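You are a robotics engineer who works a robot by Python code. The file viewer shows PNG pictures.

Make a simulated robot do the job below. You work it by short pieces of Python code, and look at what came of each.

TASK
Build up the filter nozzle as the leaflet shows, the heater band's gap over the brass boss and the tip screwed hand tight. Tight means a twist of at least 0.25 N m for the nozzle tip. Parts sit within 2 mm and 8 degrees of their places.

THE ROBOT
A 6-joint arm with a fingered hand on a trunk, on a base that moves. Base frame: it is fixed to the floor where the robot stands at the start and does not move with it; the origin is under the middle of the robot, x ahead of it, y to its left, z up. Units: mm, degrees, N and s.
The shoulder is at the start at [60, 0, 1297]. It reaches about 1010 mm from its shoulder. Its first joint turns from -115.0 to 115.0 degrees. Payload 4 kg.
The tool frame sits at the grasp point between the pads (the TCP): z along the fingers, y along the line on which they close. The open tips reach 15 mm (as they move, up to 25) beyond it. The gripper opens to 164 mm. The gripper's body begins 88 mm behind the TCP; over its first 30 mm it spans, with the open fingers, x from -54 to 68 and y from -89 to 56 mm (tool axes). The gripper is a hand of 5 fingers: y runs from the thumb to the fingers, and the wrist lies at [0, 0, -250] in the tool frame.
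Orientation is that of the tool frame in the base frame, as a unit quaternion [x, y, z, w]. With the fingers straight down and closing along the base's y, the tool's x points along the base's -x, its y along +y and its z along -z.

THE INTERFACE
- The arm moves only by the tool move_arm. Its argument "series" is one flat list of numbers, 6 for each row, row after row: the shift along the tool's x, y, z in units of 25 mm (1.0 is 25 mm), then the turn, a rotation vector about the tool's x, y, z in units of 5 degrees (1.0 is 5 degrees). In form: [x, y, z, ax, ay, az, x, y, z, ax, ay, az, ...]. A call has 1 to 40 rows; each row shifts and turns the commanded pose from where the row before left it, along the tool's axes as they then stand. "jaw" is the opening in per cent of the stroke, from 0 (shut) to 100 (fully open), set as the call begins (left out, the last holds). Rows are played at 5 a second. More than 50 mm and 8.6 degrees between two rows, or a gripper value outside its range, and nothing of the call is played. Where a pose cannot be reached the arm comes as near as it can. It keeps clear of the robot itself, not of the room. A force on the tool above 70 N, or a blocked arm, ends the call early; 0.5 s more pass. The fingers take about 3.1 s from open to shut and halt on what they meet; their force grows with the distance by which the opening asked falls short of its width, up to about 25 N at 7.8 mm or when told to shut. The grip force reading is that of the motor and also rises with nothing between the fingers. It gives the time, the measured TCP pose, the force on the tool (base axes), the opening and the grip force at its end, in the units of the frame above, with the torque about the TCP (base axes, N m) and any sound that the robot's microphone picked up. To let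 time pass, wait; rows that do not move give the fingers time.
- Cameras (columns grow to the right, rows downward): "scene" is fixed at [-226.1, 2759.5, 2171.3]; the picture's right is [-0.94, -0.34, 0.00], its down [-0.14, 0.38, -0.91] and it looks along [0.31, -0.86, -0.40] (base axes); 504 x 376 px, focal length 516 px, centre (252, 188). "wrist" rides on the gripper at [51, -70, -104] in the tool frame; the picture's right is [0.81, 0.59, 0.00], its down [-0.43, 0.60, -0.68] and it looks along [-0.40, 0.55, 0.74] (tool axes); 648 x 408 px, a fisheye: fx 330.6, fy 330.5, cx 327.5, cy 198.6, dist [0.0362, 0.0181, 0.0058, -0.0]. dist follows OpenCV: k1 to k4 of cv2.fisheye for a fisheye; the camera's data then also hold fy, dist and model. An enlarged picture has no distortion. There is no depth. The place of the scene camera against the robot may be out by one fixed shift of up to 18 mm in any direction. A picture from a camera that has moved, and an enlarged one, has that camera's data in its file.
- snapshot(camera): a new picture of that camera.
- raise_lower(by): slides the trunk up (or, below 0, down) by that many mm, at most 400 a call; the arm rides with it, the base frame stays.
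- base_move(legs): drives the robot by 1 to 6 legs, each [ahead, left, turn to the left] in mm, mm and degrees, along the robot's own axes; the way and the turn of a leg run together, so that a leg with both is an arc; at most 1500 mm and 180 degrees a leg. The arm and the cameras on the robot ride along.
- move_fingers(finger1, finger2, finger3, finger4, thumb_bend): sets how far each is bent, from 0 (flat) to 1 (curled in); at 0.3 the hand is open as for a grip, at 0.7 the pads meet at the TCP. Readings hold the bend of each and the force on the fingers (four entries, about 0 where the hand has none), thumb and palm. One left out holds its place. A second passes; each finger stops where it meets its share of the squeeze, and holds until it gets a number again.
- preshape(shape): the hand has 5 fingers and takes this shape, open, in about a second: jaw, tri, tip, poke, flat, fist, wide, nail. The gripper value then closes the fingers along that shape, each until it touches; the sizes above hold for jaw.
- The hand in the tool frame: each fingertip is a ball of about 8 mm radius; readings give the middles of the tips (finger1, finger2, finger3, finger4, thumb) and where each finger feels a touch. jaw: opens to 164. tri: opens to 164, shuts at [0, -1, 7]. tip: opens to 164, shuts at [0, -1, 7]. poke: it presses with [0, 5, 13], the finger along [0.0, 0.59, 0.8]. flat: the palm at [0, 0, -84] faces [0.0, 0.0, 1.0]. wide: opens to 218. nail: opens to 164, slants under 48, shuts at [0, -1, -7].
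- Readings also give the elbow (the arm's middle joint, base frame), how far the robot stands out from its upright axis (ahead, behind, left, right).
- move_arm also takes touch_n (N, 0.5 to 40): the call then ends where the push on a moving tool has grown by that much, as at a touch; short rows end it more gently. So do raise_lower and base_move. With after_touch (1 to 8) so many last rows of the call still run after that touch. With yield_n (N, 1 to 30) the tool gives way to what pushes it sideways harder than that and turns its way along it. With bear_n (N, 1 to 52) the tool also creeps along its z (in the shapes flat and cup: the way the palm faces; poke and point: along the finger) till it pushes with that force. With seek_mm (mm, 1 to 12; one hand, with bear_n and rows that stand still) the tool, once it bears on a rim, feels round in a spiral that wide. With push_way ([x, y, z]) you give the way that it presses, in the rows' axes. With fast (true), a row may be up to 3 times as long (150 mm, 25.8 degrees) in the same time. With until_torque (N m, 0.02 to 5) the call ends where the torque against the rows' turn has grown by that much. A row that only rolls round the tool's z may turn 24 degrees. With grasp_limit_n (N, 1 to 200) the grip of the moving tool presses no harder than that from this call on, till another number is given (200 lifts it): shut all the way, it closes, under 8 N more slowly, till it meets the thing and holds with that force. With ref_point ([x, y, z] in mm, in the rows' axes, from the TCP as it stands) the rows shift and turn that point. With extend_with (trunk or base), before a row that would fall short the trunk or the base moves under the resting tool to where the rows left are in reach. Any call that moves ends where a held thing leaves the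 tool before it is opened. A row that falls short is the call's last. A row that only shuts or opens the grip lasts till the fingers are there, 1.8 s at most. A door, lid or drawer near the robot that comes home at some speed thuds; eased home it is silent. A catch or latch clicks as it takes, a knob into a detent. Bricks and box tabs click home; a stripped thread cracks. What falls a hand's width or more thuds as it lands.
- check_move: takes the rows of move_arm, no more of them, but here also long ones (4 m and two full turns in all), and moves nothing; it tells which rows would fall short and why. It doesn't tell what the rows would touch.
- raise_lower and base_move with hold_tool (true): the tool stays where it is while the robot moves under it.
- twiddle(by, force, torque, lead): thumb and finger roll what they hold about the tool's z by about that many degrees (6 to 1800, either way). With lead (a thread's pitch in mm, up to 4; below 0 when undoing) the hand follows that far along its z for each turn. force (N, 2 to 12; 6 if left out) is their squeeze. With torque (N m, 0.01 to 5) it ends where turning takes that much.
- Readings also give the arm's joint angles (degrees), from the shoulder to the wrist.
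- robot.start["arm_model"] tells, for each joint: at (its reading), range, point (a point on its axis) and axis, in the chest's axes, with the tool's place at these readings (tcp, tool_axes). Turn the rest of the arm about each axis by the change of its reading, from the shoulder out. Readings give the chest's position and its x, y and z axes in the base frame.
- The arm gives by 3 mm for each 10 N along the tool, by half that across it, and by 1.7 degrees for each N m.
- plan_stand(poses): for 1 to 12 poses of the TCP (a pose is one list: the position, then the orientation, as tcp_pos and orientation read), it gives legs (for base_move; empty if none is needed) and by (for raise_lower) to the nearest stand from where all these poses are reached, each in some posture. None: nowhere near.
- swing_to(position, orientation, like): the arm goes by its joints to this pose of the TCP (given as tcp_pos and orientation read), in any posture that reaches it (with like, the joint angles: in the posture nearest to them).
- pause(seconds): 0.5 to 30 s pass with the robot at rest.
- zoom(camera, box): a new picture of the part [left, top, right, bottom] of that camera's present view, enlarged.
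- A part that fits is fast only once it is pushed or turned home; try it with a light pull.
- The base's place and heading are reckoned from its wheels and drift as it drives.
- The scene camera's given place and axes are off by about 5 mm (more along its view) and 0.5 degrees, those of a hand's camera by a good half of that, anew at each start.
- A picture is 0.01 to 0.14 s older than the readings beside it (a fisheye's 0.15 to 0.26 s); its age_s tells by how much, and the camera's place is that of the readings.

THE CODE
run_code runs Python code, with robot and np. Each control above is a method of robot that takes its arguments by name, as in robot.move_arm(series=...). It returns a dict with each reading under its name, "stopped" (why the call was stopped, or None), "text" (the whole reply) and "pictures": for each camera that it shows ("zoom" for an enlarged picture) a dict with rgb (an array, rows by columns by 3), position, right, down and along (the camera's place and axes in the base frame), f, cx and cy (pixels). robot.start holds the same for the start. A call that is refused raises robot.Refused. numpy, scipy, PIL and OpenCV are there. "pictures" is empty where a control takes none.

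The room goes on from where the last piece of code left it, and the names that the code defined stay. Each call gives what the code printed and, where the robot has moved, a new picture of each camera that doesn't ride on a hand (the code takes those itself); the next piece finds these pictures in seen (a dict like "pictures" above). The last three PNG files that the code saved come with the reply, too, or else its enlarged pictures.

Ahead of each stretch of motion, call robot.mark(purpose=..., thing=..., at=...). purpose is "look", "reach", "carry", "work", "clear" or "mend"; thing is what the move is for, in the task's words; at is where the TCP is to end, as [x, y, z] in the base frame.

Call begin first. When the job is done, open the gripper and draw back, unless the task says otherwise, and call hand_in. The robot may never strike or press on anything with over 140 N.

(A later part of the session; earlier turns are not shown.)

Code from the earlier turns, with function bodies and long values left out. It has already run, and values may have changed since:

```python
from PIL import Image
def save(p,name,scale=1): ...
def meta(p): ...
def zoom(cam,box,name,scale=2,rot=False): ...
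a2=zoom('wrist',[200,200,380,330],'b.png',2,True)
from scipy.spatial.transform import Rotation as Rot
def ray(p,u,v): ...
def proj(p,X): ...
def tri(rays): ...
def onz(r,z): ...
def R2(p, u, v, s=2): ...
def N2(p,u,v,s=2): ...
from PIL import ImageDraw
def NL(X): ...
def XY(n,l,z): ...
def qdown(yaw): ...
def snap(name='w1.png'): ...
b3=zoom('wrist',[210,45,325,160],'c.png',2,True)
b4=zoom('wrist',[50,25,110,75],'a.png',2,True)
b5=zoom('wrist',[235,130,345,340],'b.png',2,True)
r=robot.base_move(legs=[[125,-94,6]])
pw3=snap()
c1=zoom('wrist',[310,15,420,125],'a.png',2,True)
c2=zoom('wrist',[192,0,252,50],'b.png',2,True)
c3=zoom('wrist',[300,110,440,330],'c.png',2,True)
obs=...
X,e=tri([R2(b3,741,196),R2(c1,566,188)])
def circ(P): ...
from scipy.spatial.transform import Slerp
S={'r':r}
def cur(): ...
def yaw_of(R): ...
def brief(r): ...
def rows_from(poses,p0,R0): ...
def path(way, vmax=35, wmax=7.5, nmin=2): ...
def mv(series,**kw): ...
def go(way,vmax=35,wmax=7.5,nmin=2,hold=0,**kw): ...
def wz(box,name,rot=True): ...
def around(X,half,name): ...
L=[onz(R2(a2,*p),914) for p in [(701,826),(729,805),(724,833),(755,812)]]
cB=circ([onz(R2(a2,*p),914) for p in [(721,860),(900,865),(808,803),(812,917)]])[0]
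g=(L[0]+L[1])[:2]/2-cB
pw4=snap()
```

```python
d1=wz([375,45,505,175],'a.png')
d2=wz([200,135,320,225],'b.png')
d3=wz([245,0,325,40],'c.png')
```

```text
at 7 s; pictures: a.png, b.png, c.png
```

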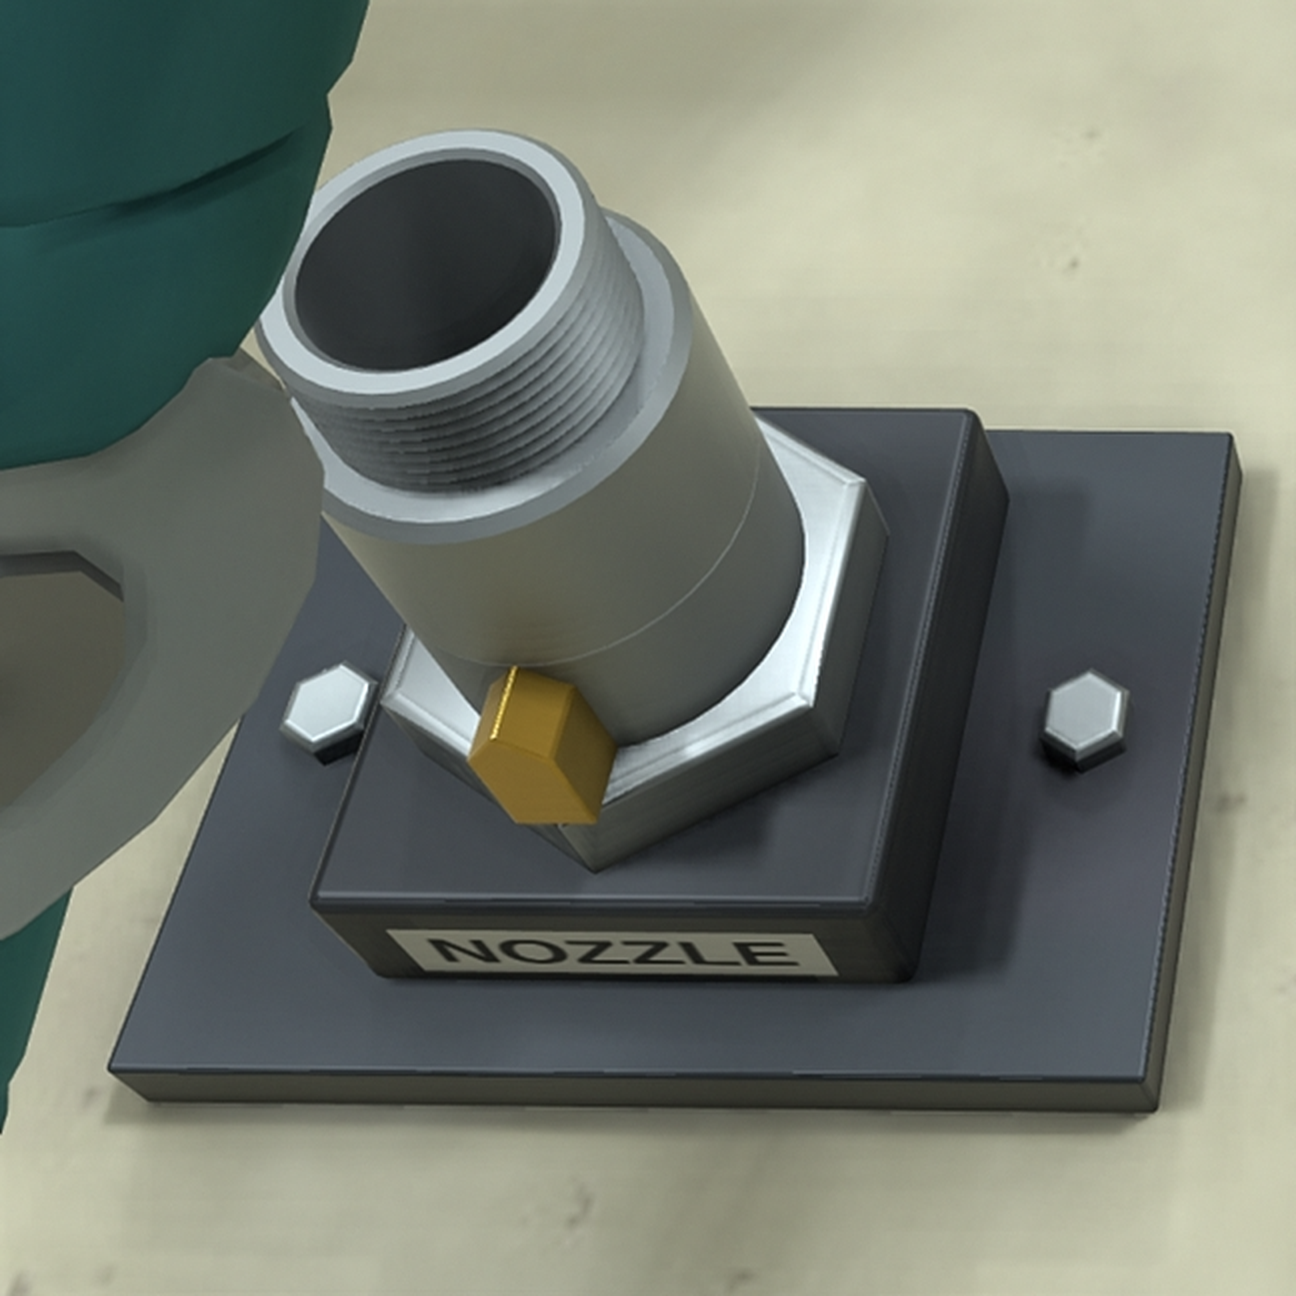

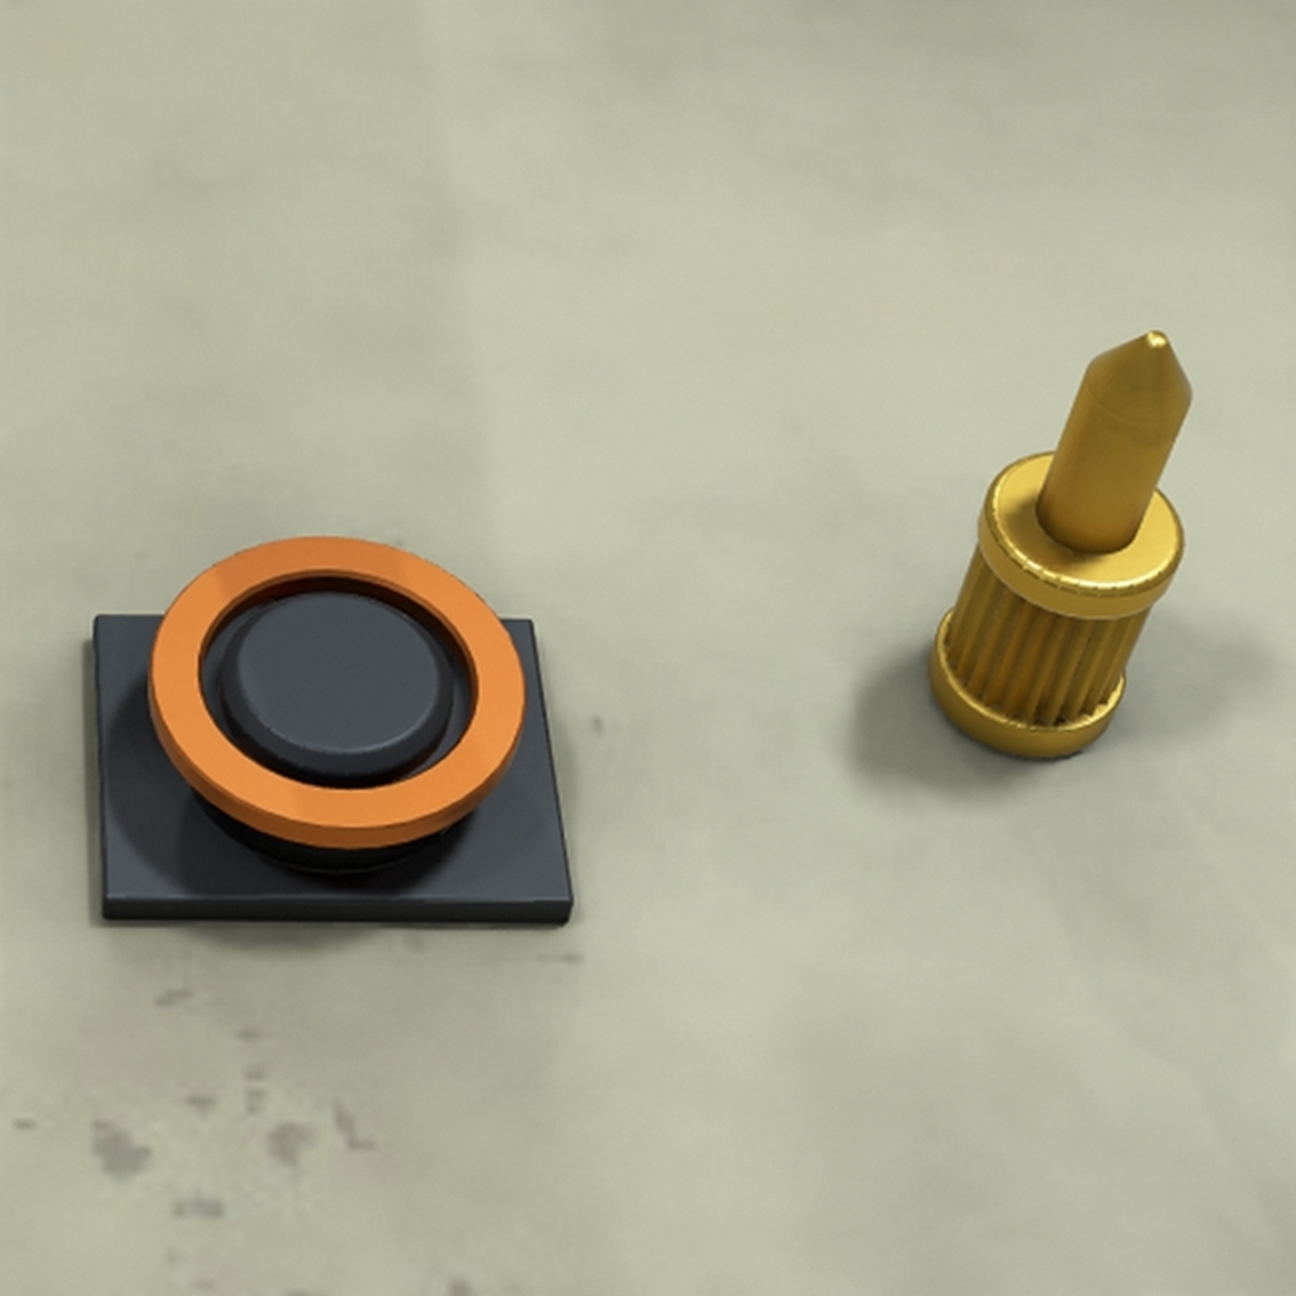

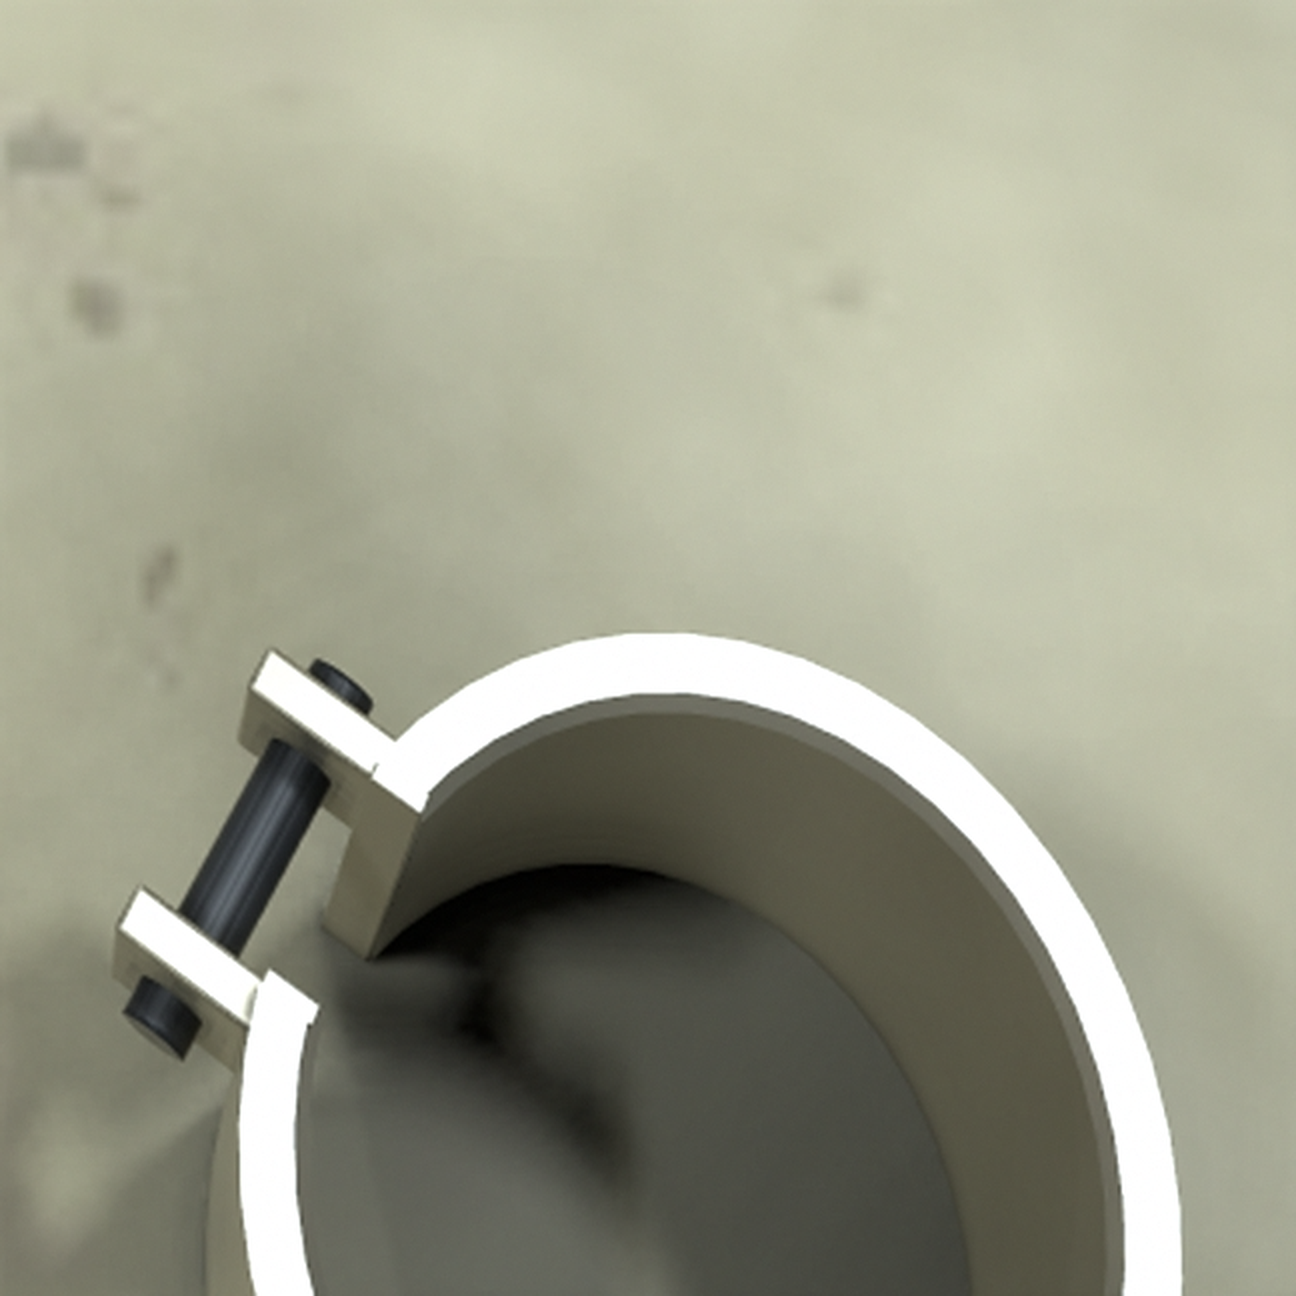

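```python
np.set_printoptions(precision=2,suppress=True)
OB={}
def add(k,p,uv): OB.setdefault(k,[]).append((p,uv))
for k,v in obs.items(): add(k,c1,v[2])
add('top',c1,(566,188)); add('blkBR',c1,(986,548)); add('hexBR',c1,(830,541))
for k,uv in dict(plFL=(109,1069),plFR=(1146,1078),plBR=(1232,434),plFRb=(1157,1110),boltR=(1086,712),blkFL=(311,904),blkFR=(873,909),blkBR=(972,411),bossTip=(494,738),hexFR=(808,703),hexBR=(864,482),top=(425,260)).items(): add(k,d1,uv)
for k,(p,q) in dict(rFL=((167,538),(104,900)),rBL=((536,184),(96,617)),rBR=((1098,815),(532,620)),rFR=((730,1220),(572,903)),rC=((686,625),(338,670))).items(): add(k,c2,p); add(k,d2,q)
for k,v in OB.items():
    if len(v)>1:
        X,e=tri([R2(p,*uv) for p,uv in v]); print(k,X,NL(X),e)
outer=[(660,632),(520,660),(420,720),(860,685),(1030,835),(1140,1040),(1181,1260),(240,1150),(250,1270)]
inner=[(670,694),(500,738),(850,745),(1020,900),(1100,1080),(1125,1270),(296,1150)]
for z in (908,912,916):
    co=circ([onz(R2(d3,*p),z) for p in outer]); print(z,co,circ([onz(R2(d3,*p),z) for p in inner]))
    m=(onz(R2(d3,262,668),z)+onz(R2(d3,131,908),z))[:2]/2-co[0]; print(np.degrees(np.arctan2(m[1],m[0])),np.linalg.norm(onz(R2(d3,374,776),z)-onz(R2(d3,268,972),z)))
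print('bottom inner',circ([onz(R2(d3,*p),870) for p in [(385,950),(470,888),(580,862),(720,890),(860,1000),(940,1150),(970,1280)]]))
```

```text
plFL [590.13 208.48 876.89] [ 563.16 -273.06  876.89] [2.3, 2.3]
plFR [674.4  124.74 880.41] [ 562.87 -391.86  880.41] [2.1, 2.1]
plBR [730.9  182.79 880.06] [ 643.88 -391.22  880.06] [2.1, 2.1]
plFRb [673.94 124.52 870.89] [ 562.39 -391.69  870.89] [2.2, 2.2]
boltR [693.8  162.59 884.6 ] [ 603.42 -379.04  884.6 ] [2.3, 2.3]
blkFL [617.64 195.36 900.77] [ 573.18 -301.84  900.77] [2.1, 2.1]
blkFR [661.56 152.36 901.08] [ 573.49 -363.31  901.08] [2.3, 2.3]
bossTip [641.97 176.28 936.57] [ 576.72 -332.56  936.57] [2.2, 2.2]
hexFR [668.17 169.65 915.07] [ 590.42 -355.85  915.07] [2.1, 2.1]
top [661.11 196.58 980.23] [ 604.61 -331.9   980.23] [1.9, 1.9]
blkBR [703.97 195.75 902.07] [ 634.16 -362.96  902.07] [2.0, 2.0]
hexBR [687.15 188.75 914.88] [ 617.35 -355.92  914.88] [2.2, 2.2]
rFL [819.49 157.82 874.52] [ 688.41 -471.77  874.52] [1.6, 1.6]
rBL [849.51 188.29 873.87] [ 731.18 -471.7   873.87] [1.7, 1.7]
rBR [887.41 150.12 874.61] [ 730.69 -525.49  874.61] [1.7, 1.7]
rFR [858.25 120.5  873.9 ] [ 689.12 -525.57  873.9 ] [1.7, 1.7]
rC [853.66 154.   890.54] [ 709.71 -498.76  890.54] [1.5, 1.5]
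908 (array([702.17,  10.16]), np.float64(23.494886802498602), np.float64(0.0747698639753538)) (array([702.22,  10.04]), np.float64(20.73773812078383), np.float64(0.054965471579468066))
102.7137622778064 10.56434331520319
912 (array([701.45,  10.17]), np.float64(23.167659966790175), np.float64(0.07372850096723796)) (array([701.5 ,  10.04]), np.float64(20.44891168457103), np.float64(0.05419993576357866))
102.71376227782073 10.417207614434274
916 (array([700.73,  10.17]), np.float64(22.840433131080605), np.float64(0.07268713795914773)) (array([700.78,  10.05]), np.float64(20.160085248338707), np.float64(0.05343439994765584))
102.71376227784462 10.270071913665468
bottom inner (array([701.99,  10.35]), np.float64(19.517622695635872), np.float64(0.052929011222263414))
at 7 s; pictures: none, as the robot has not moved
```

```python
for p in (pw3,c1,pw4,d1,robot.snapshot(camera='wrist')['pictures']['wrist']):
    print(p['position'],np.array2string(p['along'],precision=4),np.array2string(p['right'],precision=4))
go([([701.5,10,975],-77.3)],jaw=60,hold=1)
pw5=snap()
e1=around([701.5,10,895],75,'a.png')
```

```text
[ 735.9   51.5 1293.3] [-0.1077  0.6665 -0.7376] [-0.9872 -0.1592  0.0002]
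[ 735.9   51.5 1293.3] [-0.1077  0.6665 -0.7376] [-0.9872 -0.1592  0.0002]
[ 650.7   10.5 1195.2] [ 0.4687  0.4859 -0.7377] [-0.7192  0.6948  0.0007]
[ 650.7   10.5 1195.2] [ 0.4687  0.4859 -0.7377] [-0.7192  0.6948  0.0007]
[ 650.7   10.5 1195.2] [ 0.4687  0.4859 -0.7377] [-0.7192  0.6948  0.0007]
t 10.7 tcp [701.3, 12.4, 974.6] yaw -77.3 tilt (0.13 -0.39) F [0.0, -0.6, 0.3] T [0.0, 0.03, 0.01] gap 98.0 grip 0.0 stopped None
   tips [[34.1, 45.7, 7.1], [-34.2, 46.0, 6.6], [0.6, -56.8, 7.0]] ff [0.0, 0.1, 0.0, 0.0, 0.0, 0.0] j [51.9, 27.3, 0.0, 133.4, -1.2, 19.2, -18.2]
at 11 s; pictures: scene, w1.png, a.png
```

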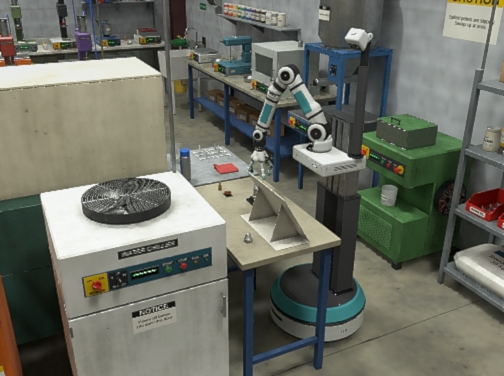

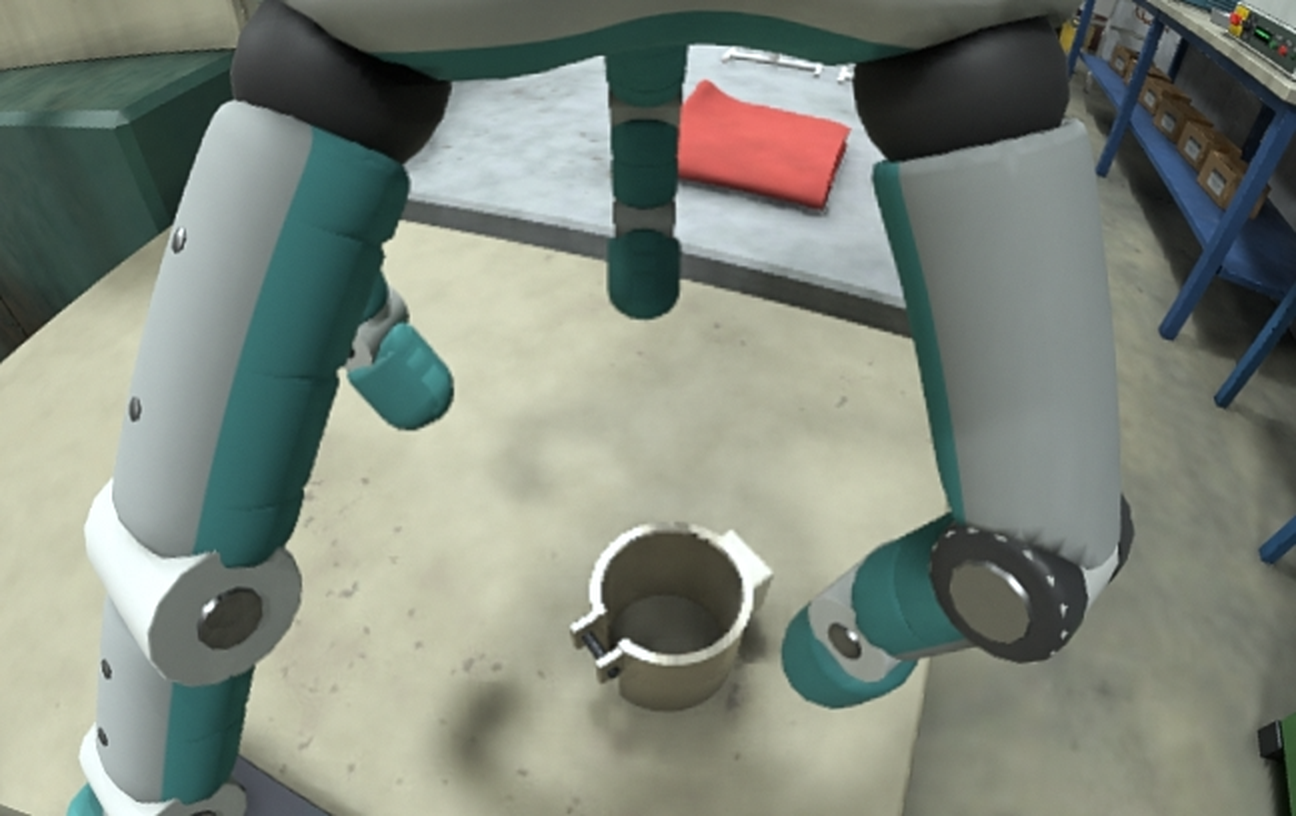

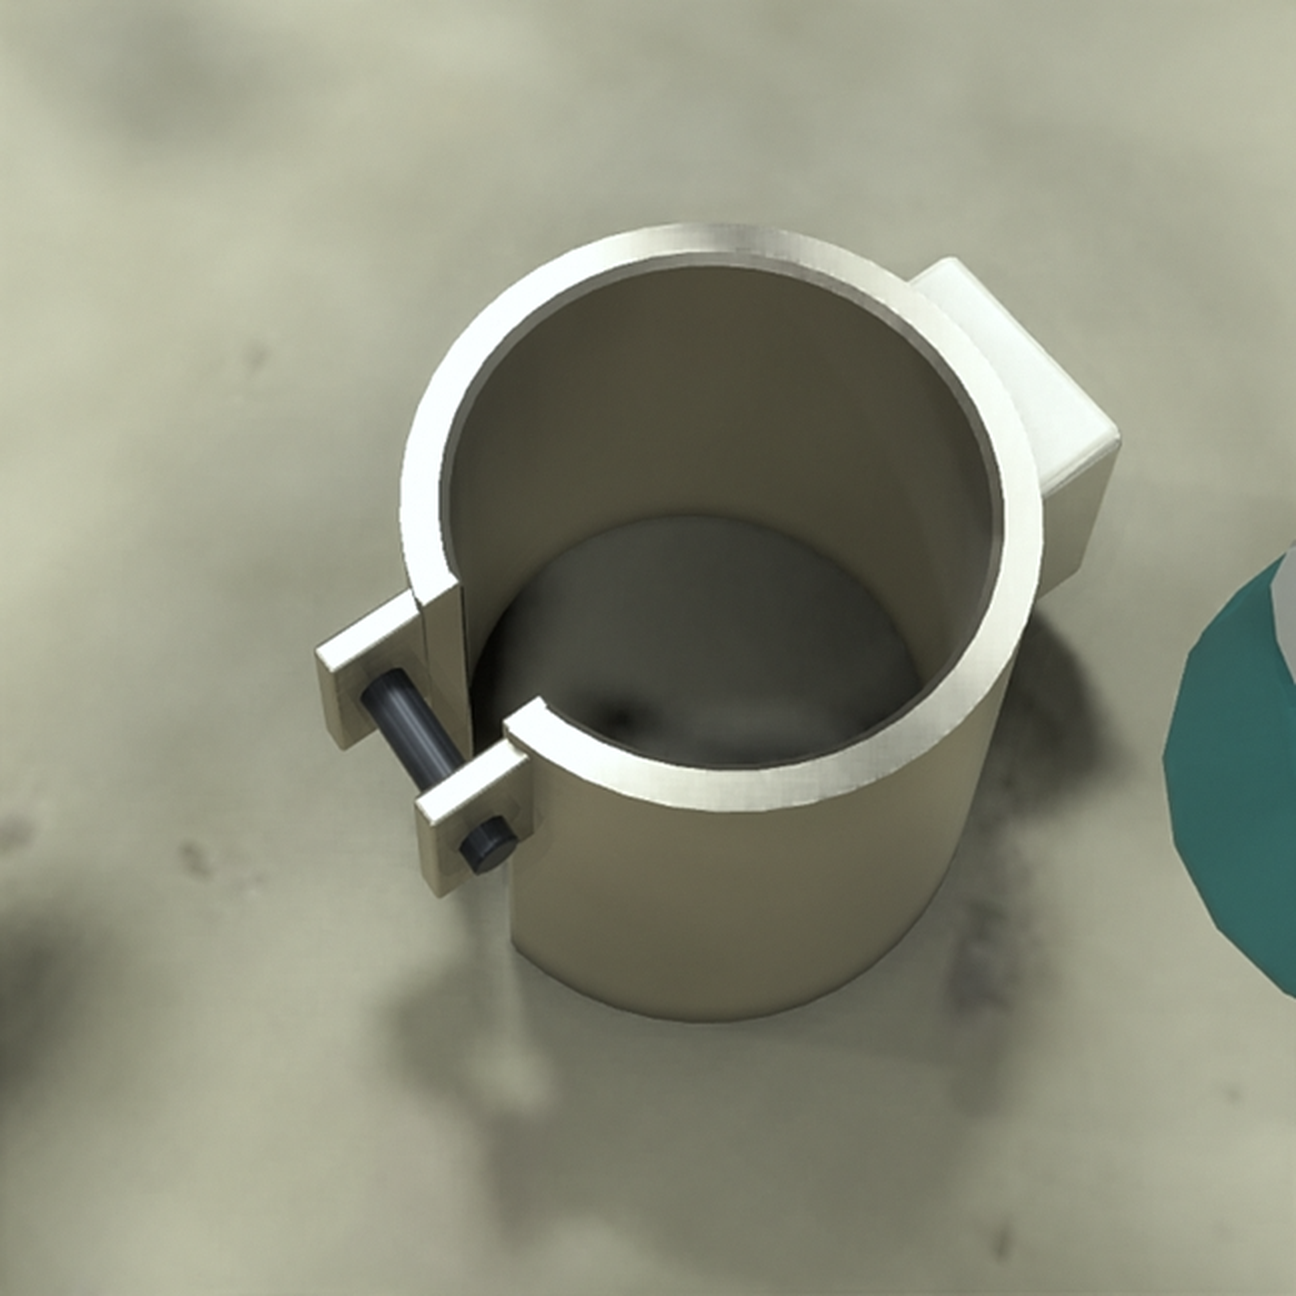

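```python
from scipy.optimize import least_squares
for k,(p,q) in dict(lugFo=((273,651),(316,651)),lugFi=((252,686),(329,671)),lugNi=((140,888),(416,799)),lugNo=((120,927),(431,821)),gFo=((374,776),(420,605)),gFi=((421,812),(459,581)),gNo=((268,972),(503,720)),gNi=((317,1008),(541,697))).items(): add(k,d3,p); add(k,e1,q)
# earlier stands
for k,v in obs.items(): add(k,a2,v[0]); add(k,b3,v[1])
add('top',b3,(741,196)); add('plBL',c1,(685,59)); OB['plBL']=OB['plBL'][:-1]
add('boltL',a2,(151,647)); add('boltL',b3,(359,364)); add('boltL',d1,(327,704)); add('blkBR',b3,(964,546)); add('hexBR',b3,(862,541))
add('rC',a2,(833,510)); add('rFL',a2,(744,583)); add('rFR',a2,(907,593)); add('rBL',a2,(747,510)); add('rBR',a2,(906,523))
add('ftip',a2,(1127,393)); add('ftip',b4,(868,477)); add('ftip',d2,(1155,339))
def key(p): return tuple(np.round(p['position'],1))
STAND={key(a2):0,key(b3):1}
def Rc(p): return np.array([p['right'],p['down'],p['along']],float).T
def corrected(p,mount,ve=np.zeros(6),st=np.zeros(3)):
    R=Rc(p); q=dict(p); o=np.array(p['position'],float)+R@mount[:3]+ve[:3]
    R=Rot.from_rotvec(np.radians(ve[3:])).as_matrix()@R@Rot.from_rotvec(np.radians(mount[3:])).as_matrix()
    Rz=Rot.from_euler('z',st[2],degrees=True).as_matrix(); c=np.array([150,0,0.])
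    o=Rz@(o-c)+c+np.array([st[0],st[1],0]); R=Rz@R
    q.update(position=o,right=R[:,0],down=R[:,1],along=R[:,2]); return q
LEVEL=[['plFL','plFR','plBR','plBL'],['blkFL','blkFR','blkBR'],['boltL','boltR'],['hexFR','hexBR'],['rFL','rFR','rBL','rBR'],['gFo','gFi','gNo','gNi'],['lugFo','lugFi','lugNi','lugNo']]
def BA(extra=None,sv=(0.6,0.1),verbose=True):
    global MOUNT,VE,PTS,ST
    ks=[k for k,v in OB.items() if len({key(p) for p,_ in v})>1]; views=sorted({key(p) for k in ks for p,_ in OB[k]})
    X0=np.array([tri([R2(p,*uv) for p,uv in OB[k]])[0] for k in ks]); nv=len(views)
    def un(x): return x[:6],x[6:12].reshape(2,3),x[12:12+6*nv].reshape(nv,6),dict(zip(ks,x[12+6*nv:].reshape(-1,3)))
    def f(x):
        m,st,ve,P=un(x); res=[m[:3]/2.0,m[3:]/0.3,(st/[8,8,0.6]).ravel(),(ve/([sv[0]]*3+[sv[1]]*3)).ravel()]; cache={}
        for k in ks:
            for p,uv in OB[k]:
                if id(p) not in cache: cache[id(p)]=corrected(p,m,ve[views.index(key(p))],st[STAND[key(p)]] if key(p) in STAND else np.zeros(3))
                H,W=p['rgb'].shape[:2]; res.append((proj(cache[id(p)],P[k])[0]-[W-uv[0]/2,H-uv[1]/2])/1.0)
        for g in LEVEL:
            z=np.array([P[k][2] for k in g if k in P]); res.append((z-z.mean())/0.1)
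        res.append((P['top'][:2]-(P['boltL']+P['boltR'])[:2]/2)/0.25)
        if extra: res.append(extra(m,P))
        return np.concatenate(res)
    s=least_squares(f,np.r_[np.zeros(12+6*nv),X0.ravel()],loss='soft_l1',f_scale=2)
    MOUNT,ST,ve,PTS=un(s.x); VE=dict(zip(views,ve)); sd=np.sqrt(np.diag(np.linalg.inv(s.jac.T@s.jac)))
    if verbose:
        print('cost',s.cost,len(s.fun),'mount',MOUNT,'sd',sd[:6],'stands',ST)
        for v in views: print(np.array(v),VE[v])
        for i,k in enumerate(ks): print(k,PTS[k],sd[12+6*nv+3*i:][:3])
def C(p): return corrected(p,MOUNT,VE.get(key(p),np.zeros(6)),ST[STAND[key(p)]] if key(p) in STAND else np.zeros(3))
BA()
```

```text
cost 33.39873603015286 237 mount [ 1.92 -2.68 -2.41  0.27 -0.17 -0.22] sd [0.85 1.89 1.99 0.12 0.22 0.24] stands [[-3.63 -5.89 -0.05]
 [ 3.7  -1.07  0.14]]
[ 337.1 -286.  1292.5] [-0.02 -0.03  0.1   0.01 -0.09  0.  ]
[ 582.    -6.7 1294.1] [ 0.02 -0.01 -0.46 -0.07  0.07  0.01]
[ 621.6   49.  1077.7] [ 0.02  0.23  0.08  0.02 -0.01 -0.01]
[ 650.7   10.5 1195.2] [-0.01 -0.1   0.03 -0.04  0.03 -0.07]
[ 735.9   51.5 1293.3] [-0.01 -0.09  0.23  0.03 -0.06  0.07]
plFL [586.65 207.29 868.08] [1.14 1.55 3.93]
plFR [672.45 123.32 868.07] [0.75 1.07 3.93]
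plBR [730.79 182.96 868.08] [1.08 1.43 3.93]
plBL [645.19 267.   868.07] [1.28 1.9  3.93]
plFRb [672.17 122.96 858.09] [0.76 1.09 4.01]
boltR [692.47 161.92 873.27] [0.88 1.22 3.88]
blkFL [614.59 194.39 892.51] [1.   1.43 3.79]
blkFR [659.44 150.84 892.48] [0.8  1.18 3.79]
bossTip [639.34 174.75 929.6 ] [0.87 1.29 3.61]
hexFR [666.18 168.56 906.15] [0.84 1.25 3.71]
top [658.79 195.05 974.84] [0.92 1.36 3.33]
blkBR [702.75 195.35 892.48] [1.   1.45 3.79]
hexBR [685.53 188.04 906.14] [0.93 1.37 3.71]
rFL [822.81 157.83 860.76] [1.51 1.51 3.99]
rBL [853.55 189.25 860.76] [1.76 1.76 3.99]
rBR [893.36 150.16 860.77] [2.   1.73 3.99]
rFR [862.93 119.31 860.75] [1.75 1.5  3.99]
rC [858.02 153.91 877.81] [1.73 1.61 3.92]
lugFo [699.81  37.93 902.91] [1.07 0.76 4.57]
lugFi [697.85  37.57 902.93] [1.05 0.76 4.57]
lugNi [686.83  35.2  902.94] [0.93 0.77 4.57]
lugNo [684.87  34.73 902.95] [0.91 0.77 4.57]
gFo [699.09  30.   905.07] [1.03 0.81 4.4 ]
gFi [699.69  27.03 905.09] [1.04 0.83 4.4 ]
gNo [688.71  27.81 905.1 ] [0.93 0.82 4.4 ]
gNi [689.35  24.91 905.1 ] [0.94 0.84 4.4 ]
boltL [624.88 228.28 873.28] [1.11 1.58 3.88]
ftip [933.89 102.4  919.7 ] [2.78 1.86 3.99]
at 11 s; pictures: none, as the robot has not moved
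```

```python
e1o=[(401,500),(440,375),(540,268),(715,223),(880,265),(1000,380),(1043,530),(1000,680),(880,775),(740,811),(600,790)]
e1b=[(515,942),(600,1000),(710,1023),(830,995),(930,905)]
zt=PTS['gFo'][2]
cb=circ([onz(R2(C(e1),*p),zt) for p in e1o]); print(cb, circ([onz(R2(C(d3),*p),zt) for p in outer]))
for z in (855,858,861,864): print(z,circ([onz(R2(C(e1),*p),z) for p in e1b]))
g=(PTS['lugFi']+PTS['lugNi'])[:2]/2-cb[0]; print('gap az',np.degrees(np.arctan2(g[1],g[0])))
def toolpose(p): # tool pose from the stated (uncorrected) camera pose of the picture
    return None
def overlay(p,name,curves,pts=(),rot=True,base=None):
    im=Image.fromarray(p['rgb']); im=im.resize((im.width*2,im.height*2),Image.LANCZOS); d=ImageDraw.Draw(im); q=base or C(p)
    for cv,col in curves: 
        for a in proj(q,cv)*2: d.ellipse([a[0]-1,a[1]-1,a[0]+1,a[1]+1],fill=col)
    for X,col in pts:
        a=proj(q,X)[0]*2; d.line([a[0]-6,a[1],a[0]+6,a[1]],fill=col); d.line([a[0],a[1]-6,a[0],a[1]+6],fill=col)
    (im.rotate(180) if rot else im).save(name)
def ring3(c,r,n=(0,0,1),N=72):
    n=np.array(n,float); n/=np.linalg.norm(n); a=np.cross(n,[1,0.01,0]); a/=np.linalg.norm(a); b=np.cross(n,a); t=np.linspace(0,2*np.pi,N,endpoint=False)
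    return np.array(c)+r*(np.outer(np.cos(t),a)+np.outer(np.sin(t),b))
e2=wz([200,50,460,310],'b.png')
p0,R0=cur(); cv=[]
for i in (1,2,4):
    X=p0+R0.apply(S['r']['fingertips'][i])
    cv.append((ring3(X,8,X-e2['position']),'red'))
overlay(e2,'b.png',cv,base=e2)
overlay(e2,'c.png',cv,base=corrected(e2,MOUNT))
```

```text
(array([698.55,   6.36]), np.float64(23.793470220140705), np.float64(0.1677729421594458)) (array([698.68,   6.6 ]), np.float64(23.747796108993015), np.float64(0.07249143861196908))
855 (array([700.23,   5.04]), np.float64(23.869761500290046), np.float64(0.006131438466034654))
858 (array([699.13,   5.67]), np.float64(23.54823314381014), np.float64(0.006048847304291611))
861 (array([698.04,   6.31]), np.float64(23.226704787245257), np.float64(0.0059662561425331264))
864 (array([696.95,   6.95]), np.float64(22.90517643069979), np.float64(0.00588366498077197))
gap az 101.68204033559772
at 11 s; pictures: b.png, c.png
```

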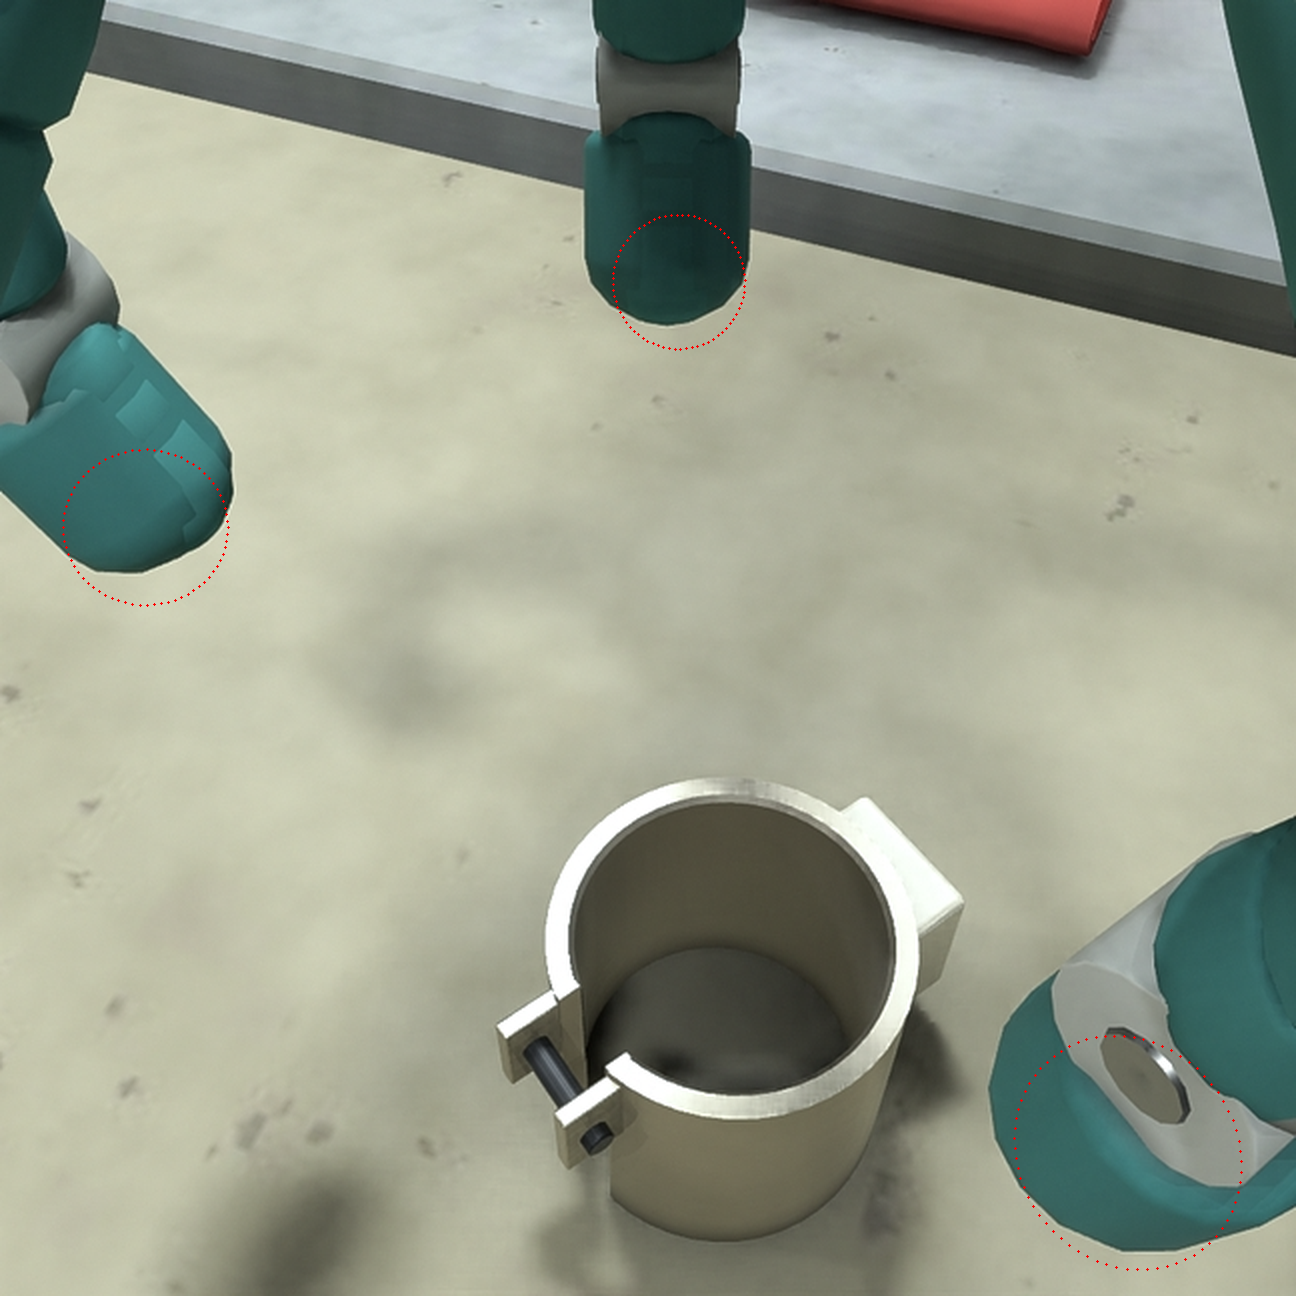

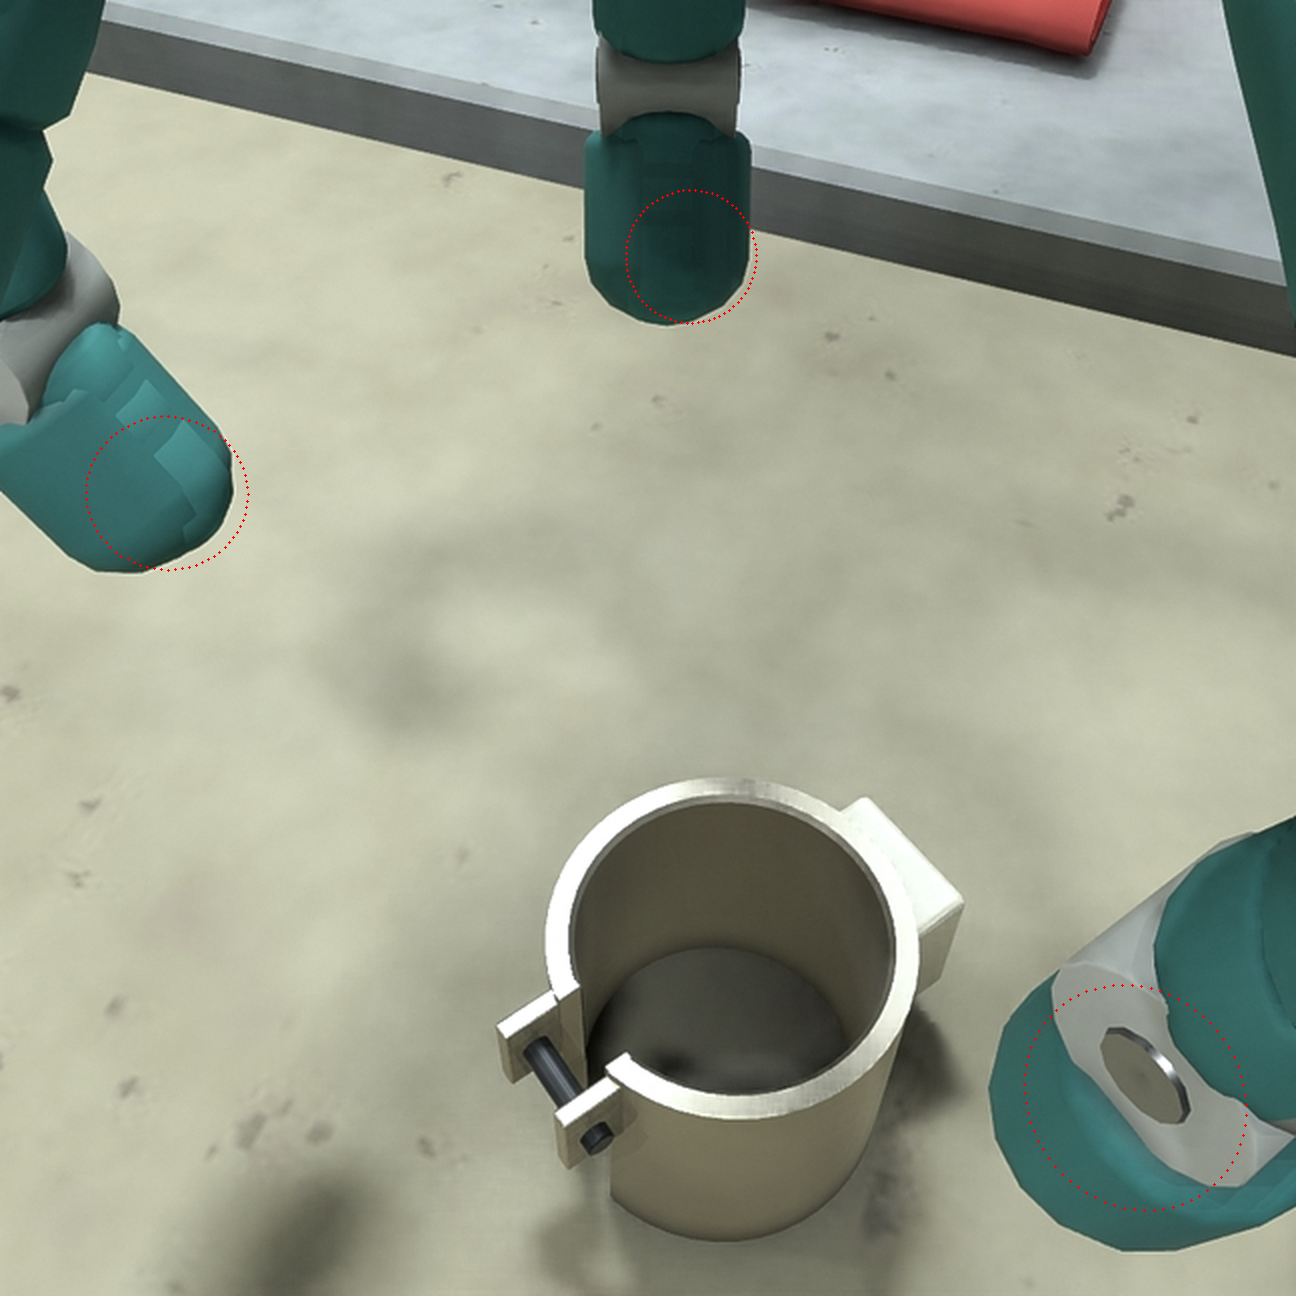

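```python
FT=[]
p0,R0=cur()
for i,uv in ((2,(667,245)),(1,(139,478)),(4,(1135,1108))):
    FT.append((e2,p0+R0.apply(S['r']['fingertips'][i]),uv))
def extra(m,P):
    out=[]
    for p,X,uv in FT:
        d=proj(corrected(p,m),X)[0]-[648-uv[0]/2,648-uv[1]/2]
        out+=[d[0]/(1.5 if uv[0]==667 else 6),d[1]/8]
    return np.array(out)
BA(extra,sv=(0.8,0.2))
zt=PTS['gFo'][2]
print(circ([onz(R2(C(e1),*p),zt) for p in e1o]),circ([onz(R2(corrected(e1,MOUNT),*p),zt) for p in e1o]),circ([onz(R2(e1,*p),zt) for p in e1o]))
print(S['r']['text'])
```

```text
cost 37.24287136437006 243 mount [ 0.6  -3.21 -0.63  0.36 -0.47  0.1 ] sd [0.77 0.98 1.24 0.16 0.23 0.21] stands [[-7.93 -4.23 -0.07]
 [ 3.19 -0.94  0.14]]
[ 337.1 -286.  1292.5] [-0.07 -0.04  0.07 -0.   -0.17  0.02]
[ 582.    -6.7 1294.1] [ 0.03 -0.01 -0.25 -0.16  0.14  0.02]
[ 621.6   49.  1077.7] [ 0.53  0.79  0.14  0.13 -0.14  0.02]
[ 650.7   10.5 1195.2] [-0.41  0.14 -0.17 -0.11  0.03 -0.03]
[ 735.9   51.5 1293.3] [-0.07 -0.91  0.21 -0.08 -0.07  0.1 ]
plFL [588.59 207.56 864.42] [1.37 1.97 3.71]
plFR [674.1  122.73 864.41] [0.93 1.33 3.7 ]
plBR [733.07 182.09 864.41] [1.19 1.75 3.7 ]
plBL [647.81 266.89 864.4 ] [1.36 2.41 3.71]
plFRb [673.81 122.31 854.47] [0.94 1.36 3.81]
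boltR [694.49 161.35 869.54] [1.   1.53 3.61]
blkFL [616.56 194.48 888.98] [1.18 1.83 3.49]
blkFR [661.26 150.49 888.95] [0.95 1.49 3.49]
bossTip [641.28 174.71 926.24] [1.01 1.63 3.19]
hexFR [668.15 168.23 902.69] [0.97 1.59 3.36]
top [660.97 194.88 971.88] [1.   1.73 2.77]
blkBR [705.03 194.78 888.95] [1.09 1.81 3.49]
hexBR [687.71 187.61 902.69] [1.02 1.73 3.36]
rFL [825.31 156.27 856.94] [1.71 1.7  3.82]
rBL [856.36 187.57 856.94] [1.99 1.98 3.82]
rBR [896.11 148.08 856.95] [2.29 1.82 3.82]
rFR [865.36 117.33 856.93] [2.01 1.57 3.82]
rC [860.63 152.14 874.09] [1.96 1.74 3.7 ]
lugFo [700.85  36.76 900.64] [1.33 0.86 4.29]
lugFi [698.89  36.4  900.66] [1.31 0.86 4.29]
lugNi [687.83  34.11 900.67] [1.17 0.86 4.3 ]
lugNo [685.87  33.65 900.68] [1.15 0.86 4.3 ]
gFo [700.07  28.82 902.84] [1.3  0.87 4.11]
gFi [700.65  25.85 902.87] [1.31 0.88 4.11]
gNo [689.66  26.7  902.87] [1.18 0.88 4.11]
gNi [690.28  23.79 902.87] [1.19 0.89 4.11]
boltL [627.12 228.42 869.54] [1.25 2.02 3.61]
ftip [936.12  99.84 916.46] [3.1  1.78 3.73]
(array([699.33,   5.12]), np.float64(23.869333102892604), np.float64(0.16393720083334948)) (array([698.25,   3.95]), np.float64(23.829246669240707), np.float64(0.1672854281865864)) (array([703.29,   2.62]), np.float64(24.1810310022811), np.float64(0.16967255514242602))
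time_s: 10.7
tcp_pos: [701.3, 12.4, 974.6]
orientation: [0.625, 0.781, -0.002, 0.003]
ft_force: [0.0, -0.6, 0.3]
ft_torque: [0.0, 0.03, 0.01]
finger_gap: 98.0
gripper_force: 0.0
shape: tip
bend: [0.0, 0.46, 0.46, 0.0, 0.46]
finger forces: [0.0, 0.1, 0.0, 0.0, 0.0, 0.0]
fingertips: [[112.6, -36.9, -11.2], [34.1, 45.7, 7.1], [-34.2, 46.0, 6.6], [-113.1, -37.2, -10.4], [0.6, -56.8, 7.0]]
joint angles: [51.9, 27.3, 0.0, 133.4, -1.2, 19.2, -18.2]
elbow: [530.5, 30.9, 1592.1]
joints allow a turn about the tool's z of: [190.0, -150.0]
trunk travel left (down, up): [-825.0, 165.0]
robot x, y, heading: [294.1, 13.7, 45.1]
stands out: [373.0, 327.0, 308.0, 379.0]
chest position: [295.3, 14.0, 1297.3]
chest axes: [[0.7045, 0.7097, -0.0006], [-0.7097, 0.7045, 0.0004], [0.0007, 0.0002, 1.0]]
at 11 s; pictures: none, as the robot has not moved
```

```python
go([([699,4.5,940],-78.3),([699,4.5,893],-78.3)],vmax=18,jaw=48,hold=1)
pw6=snap()
f1=wz([215,115,435,335],'a.png')
```

```text
t 12.4 tcp [699.1, 3.6, 893.6] yaw -78.4 tilt (-0.02 0.16) F [-0.3, -0.6, 0.8] T [0.02, 0.03, 0.02] gap 78.8 grip 0.0 stopped None
   tips [[27.0, 37.9, 7.2], [-28.0, 38.3, 7.0], [0.4, -47.5, 6.3]] ff [0.0, 0.0, 0.1, 0.0, 0.0, 0.0] j [53.8, 41.3, 0.0, 129.4, 1.5, 9.2, -21.8]
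at 12 s; pictures: scene, w1.png, a.png
```

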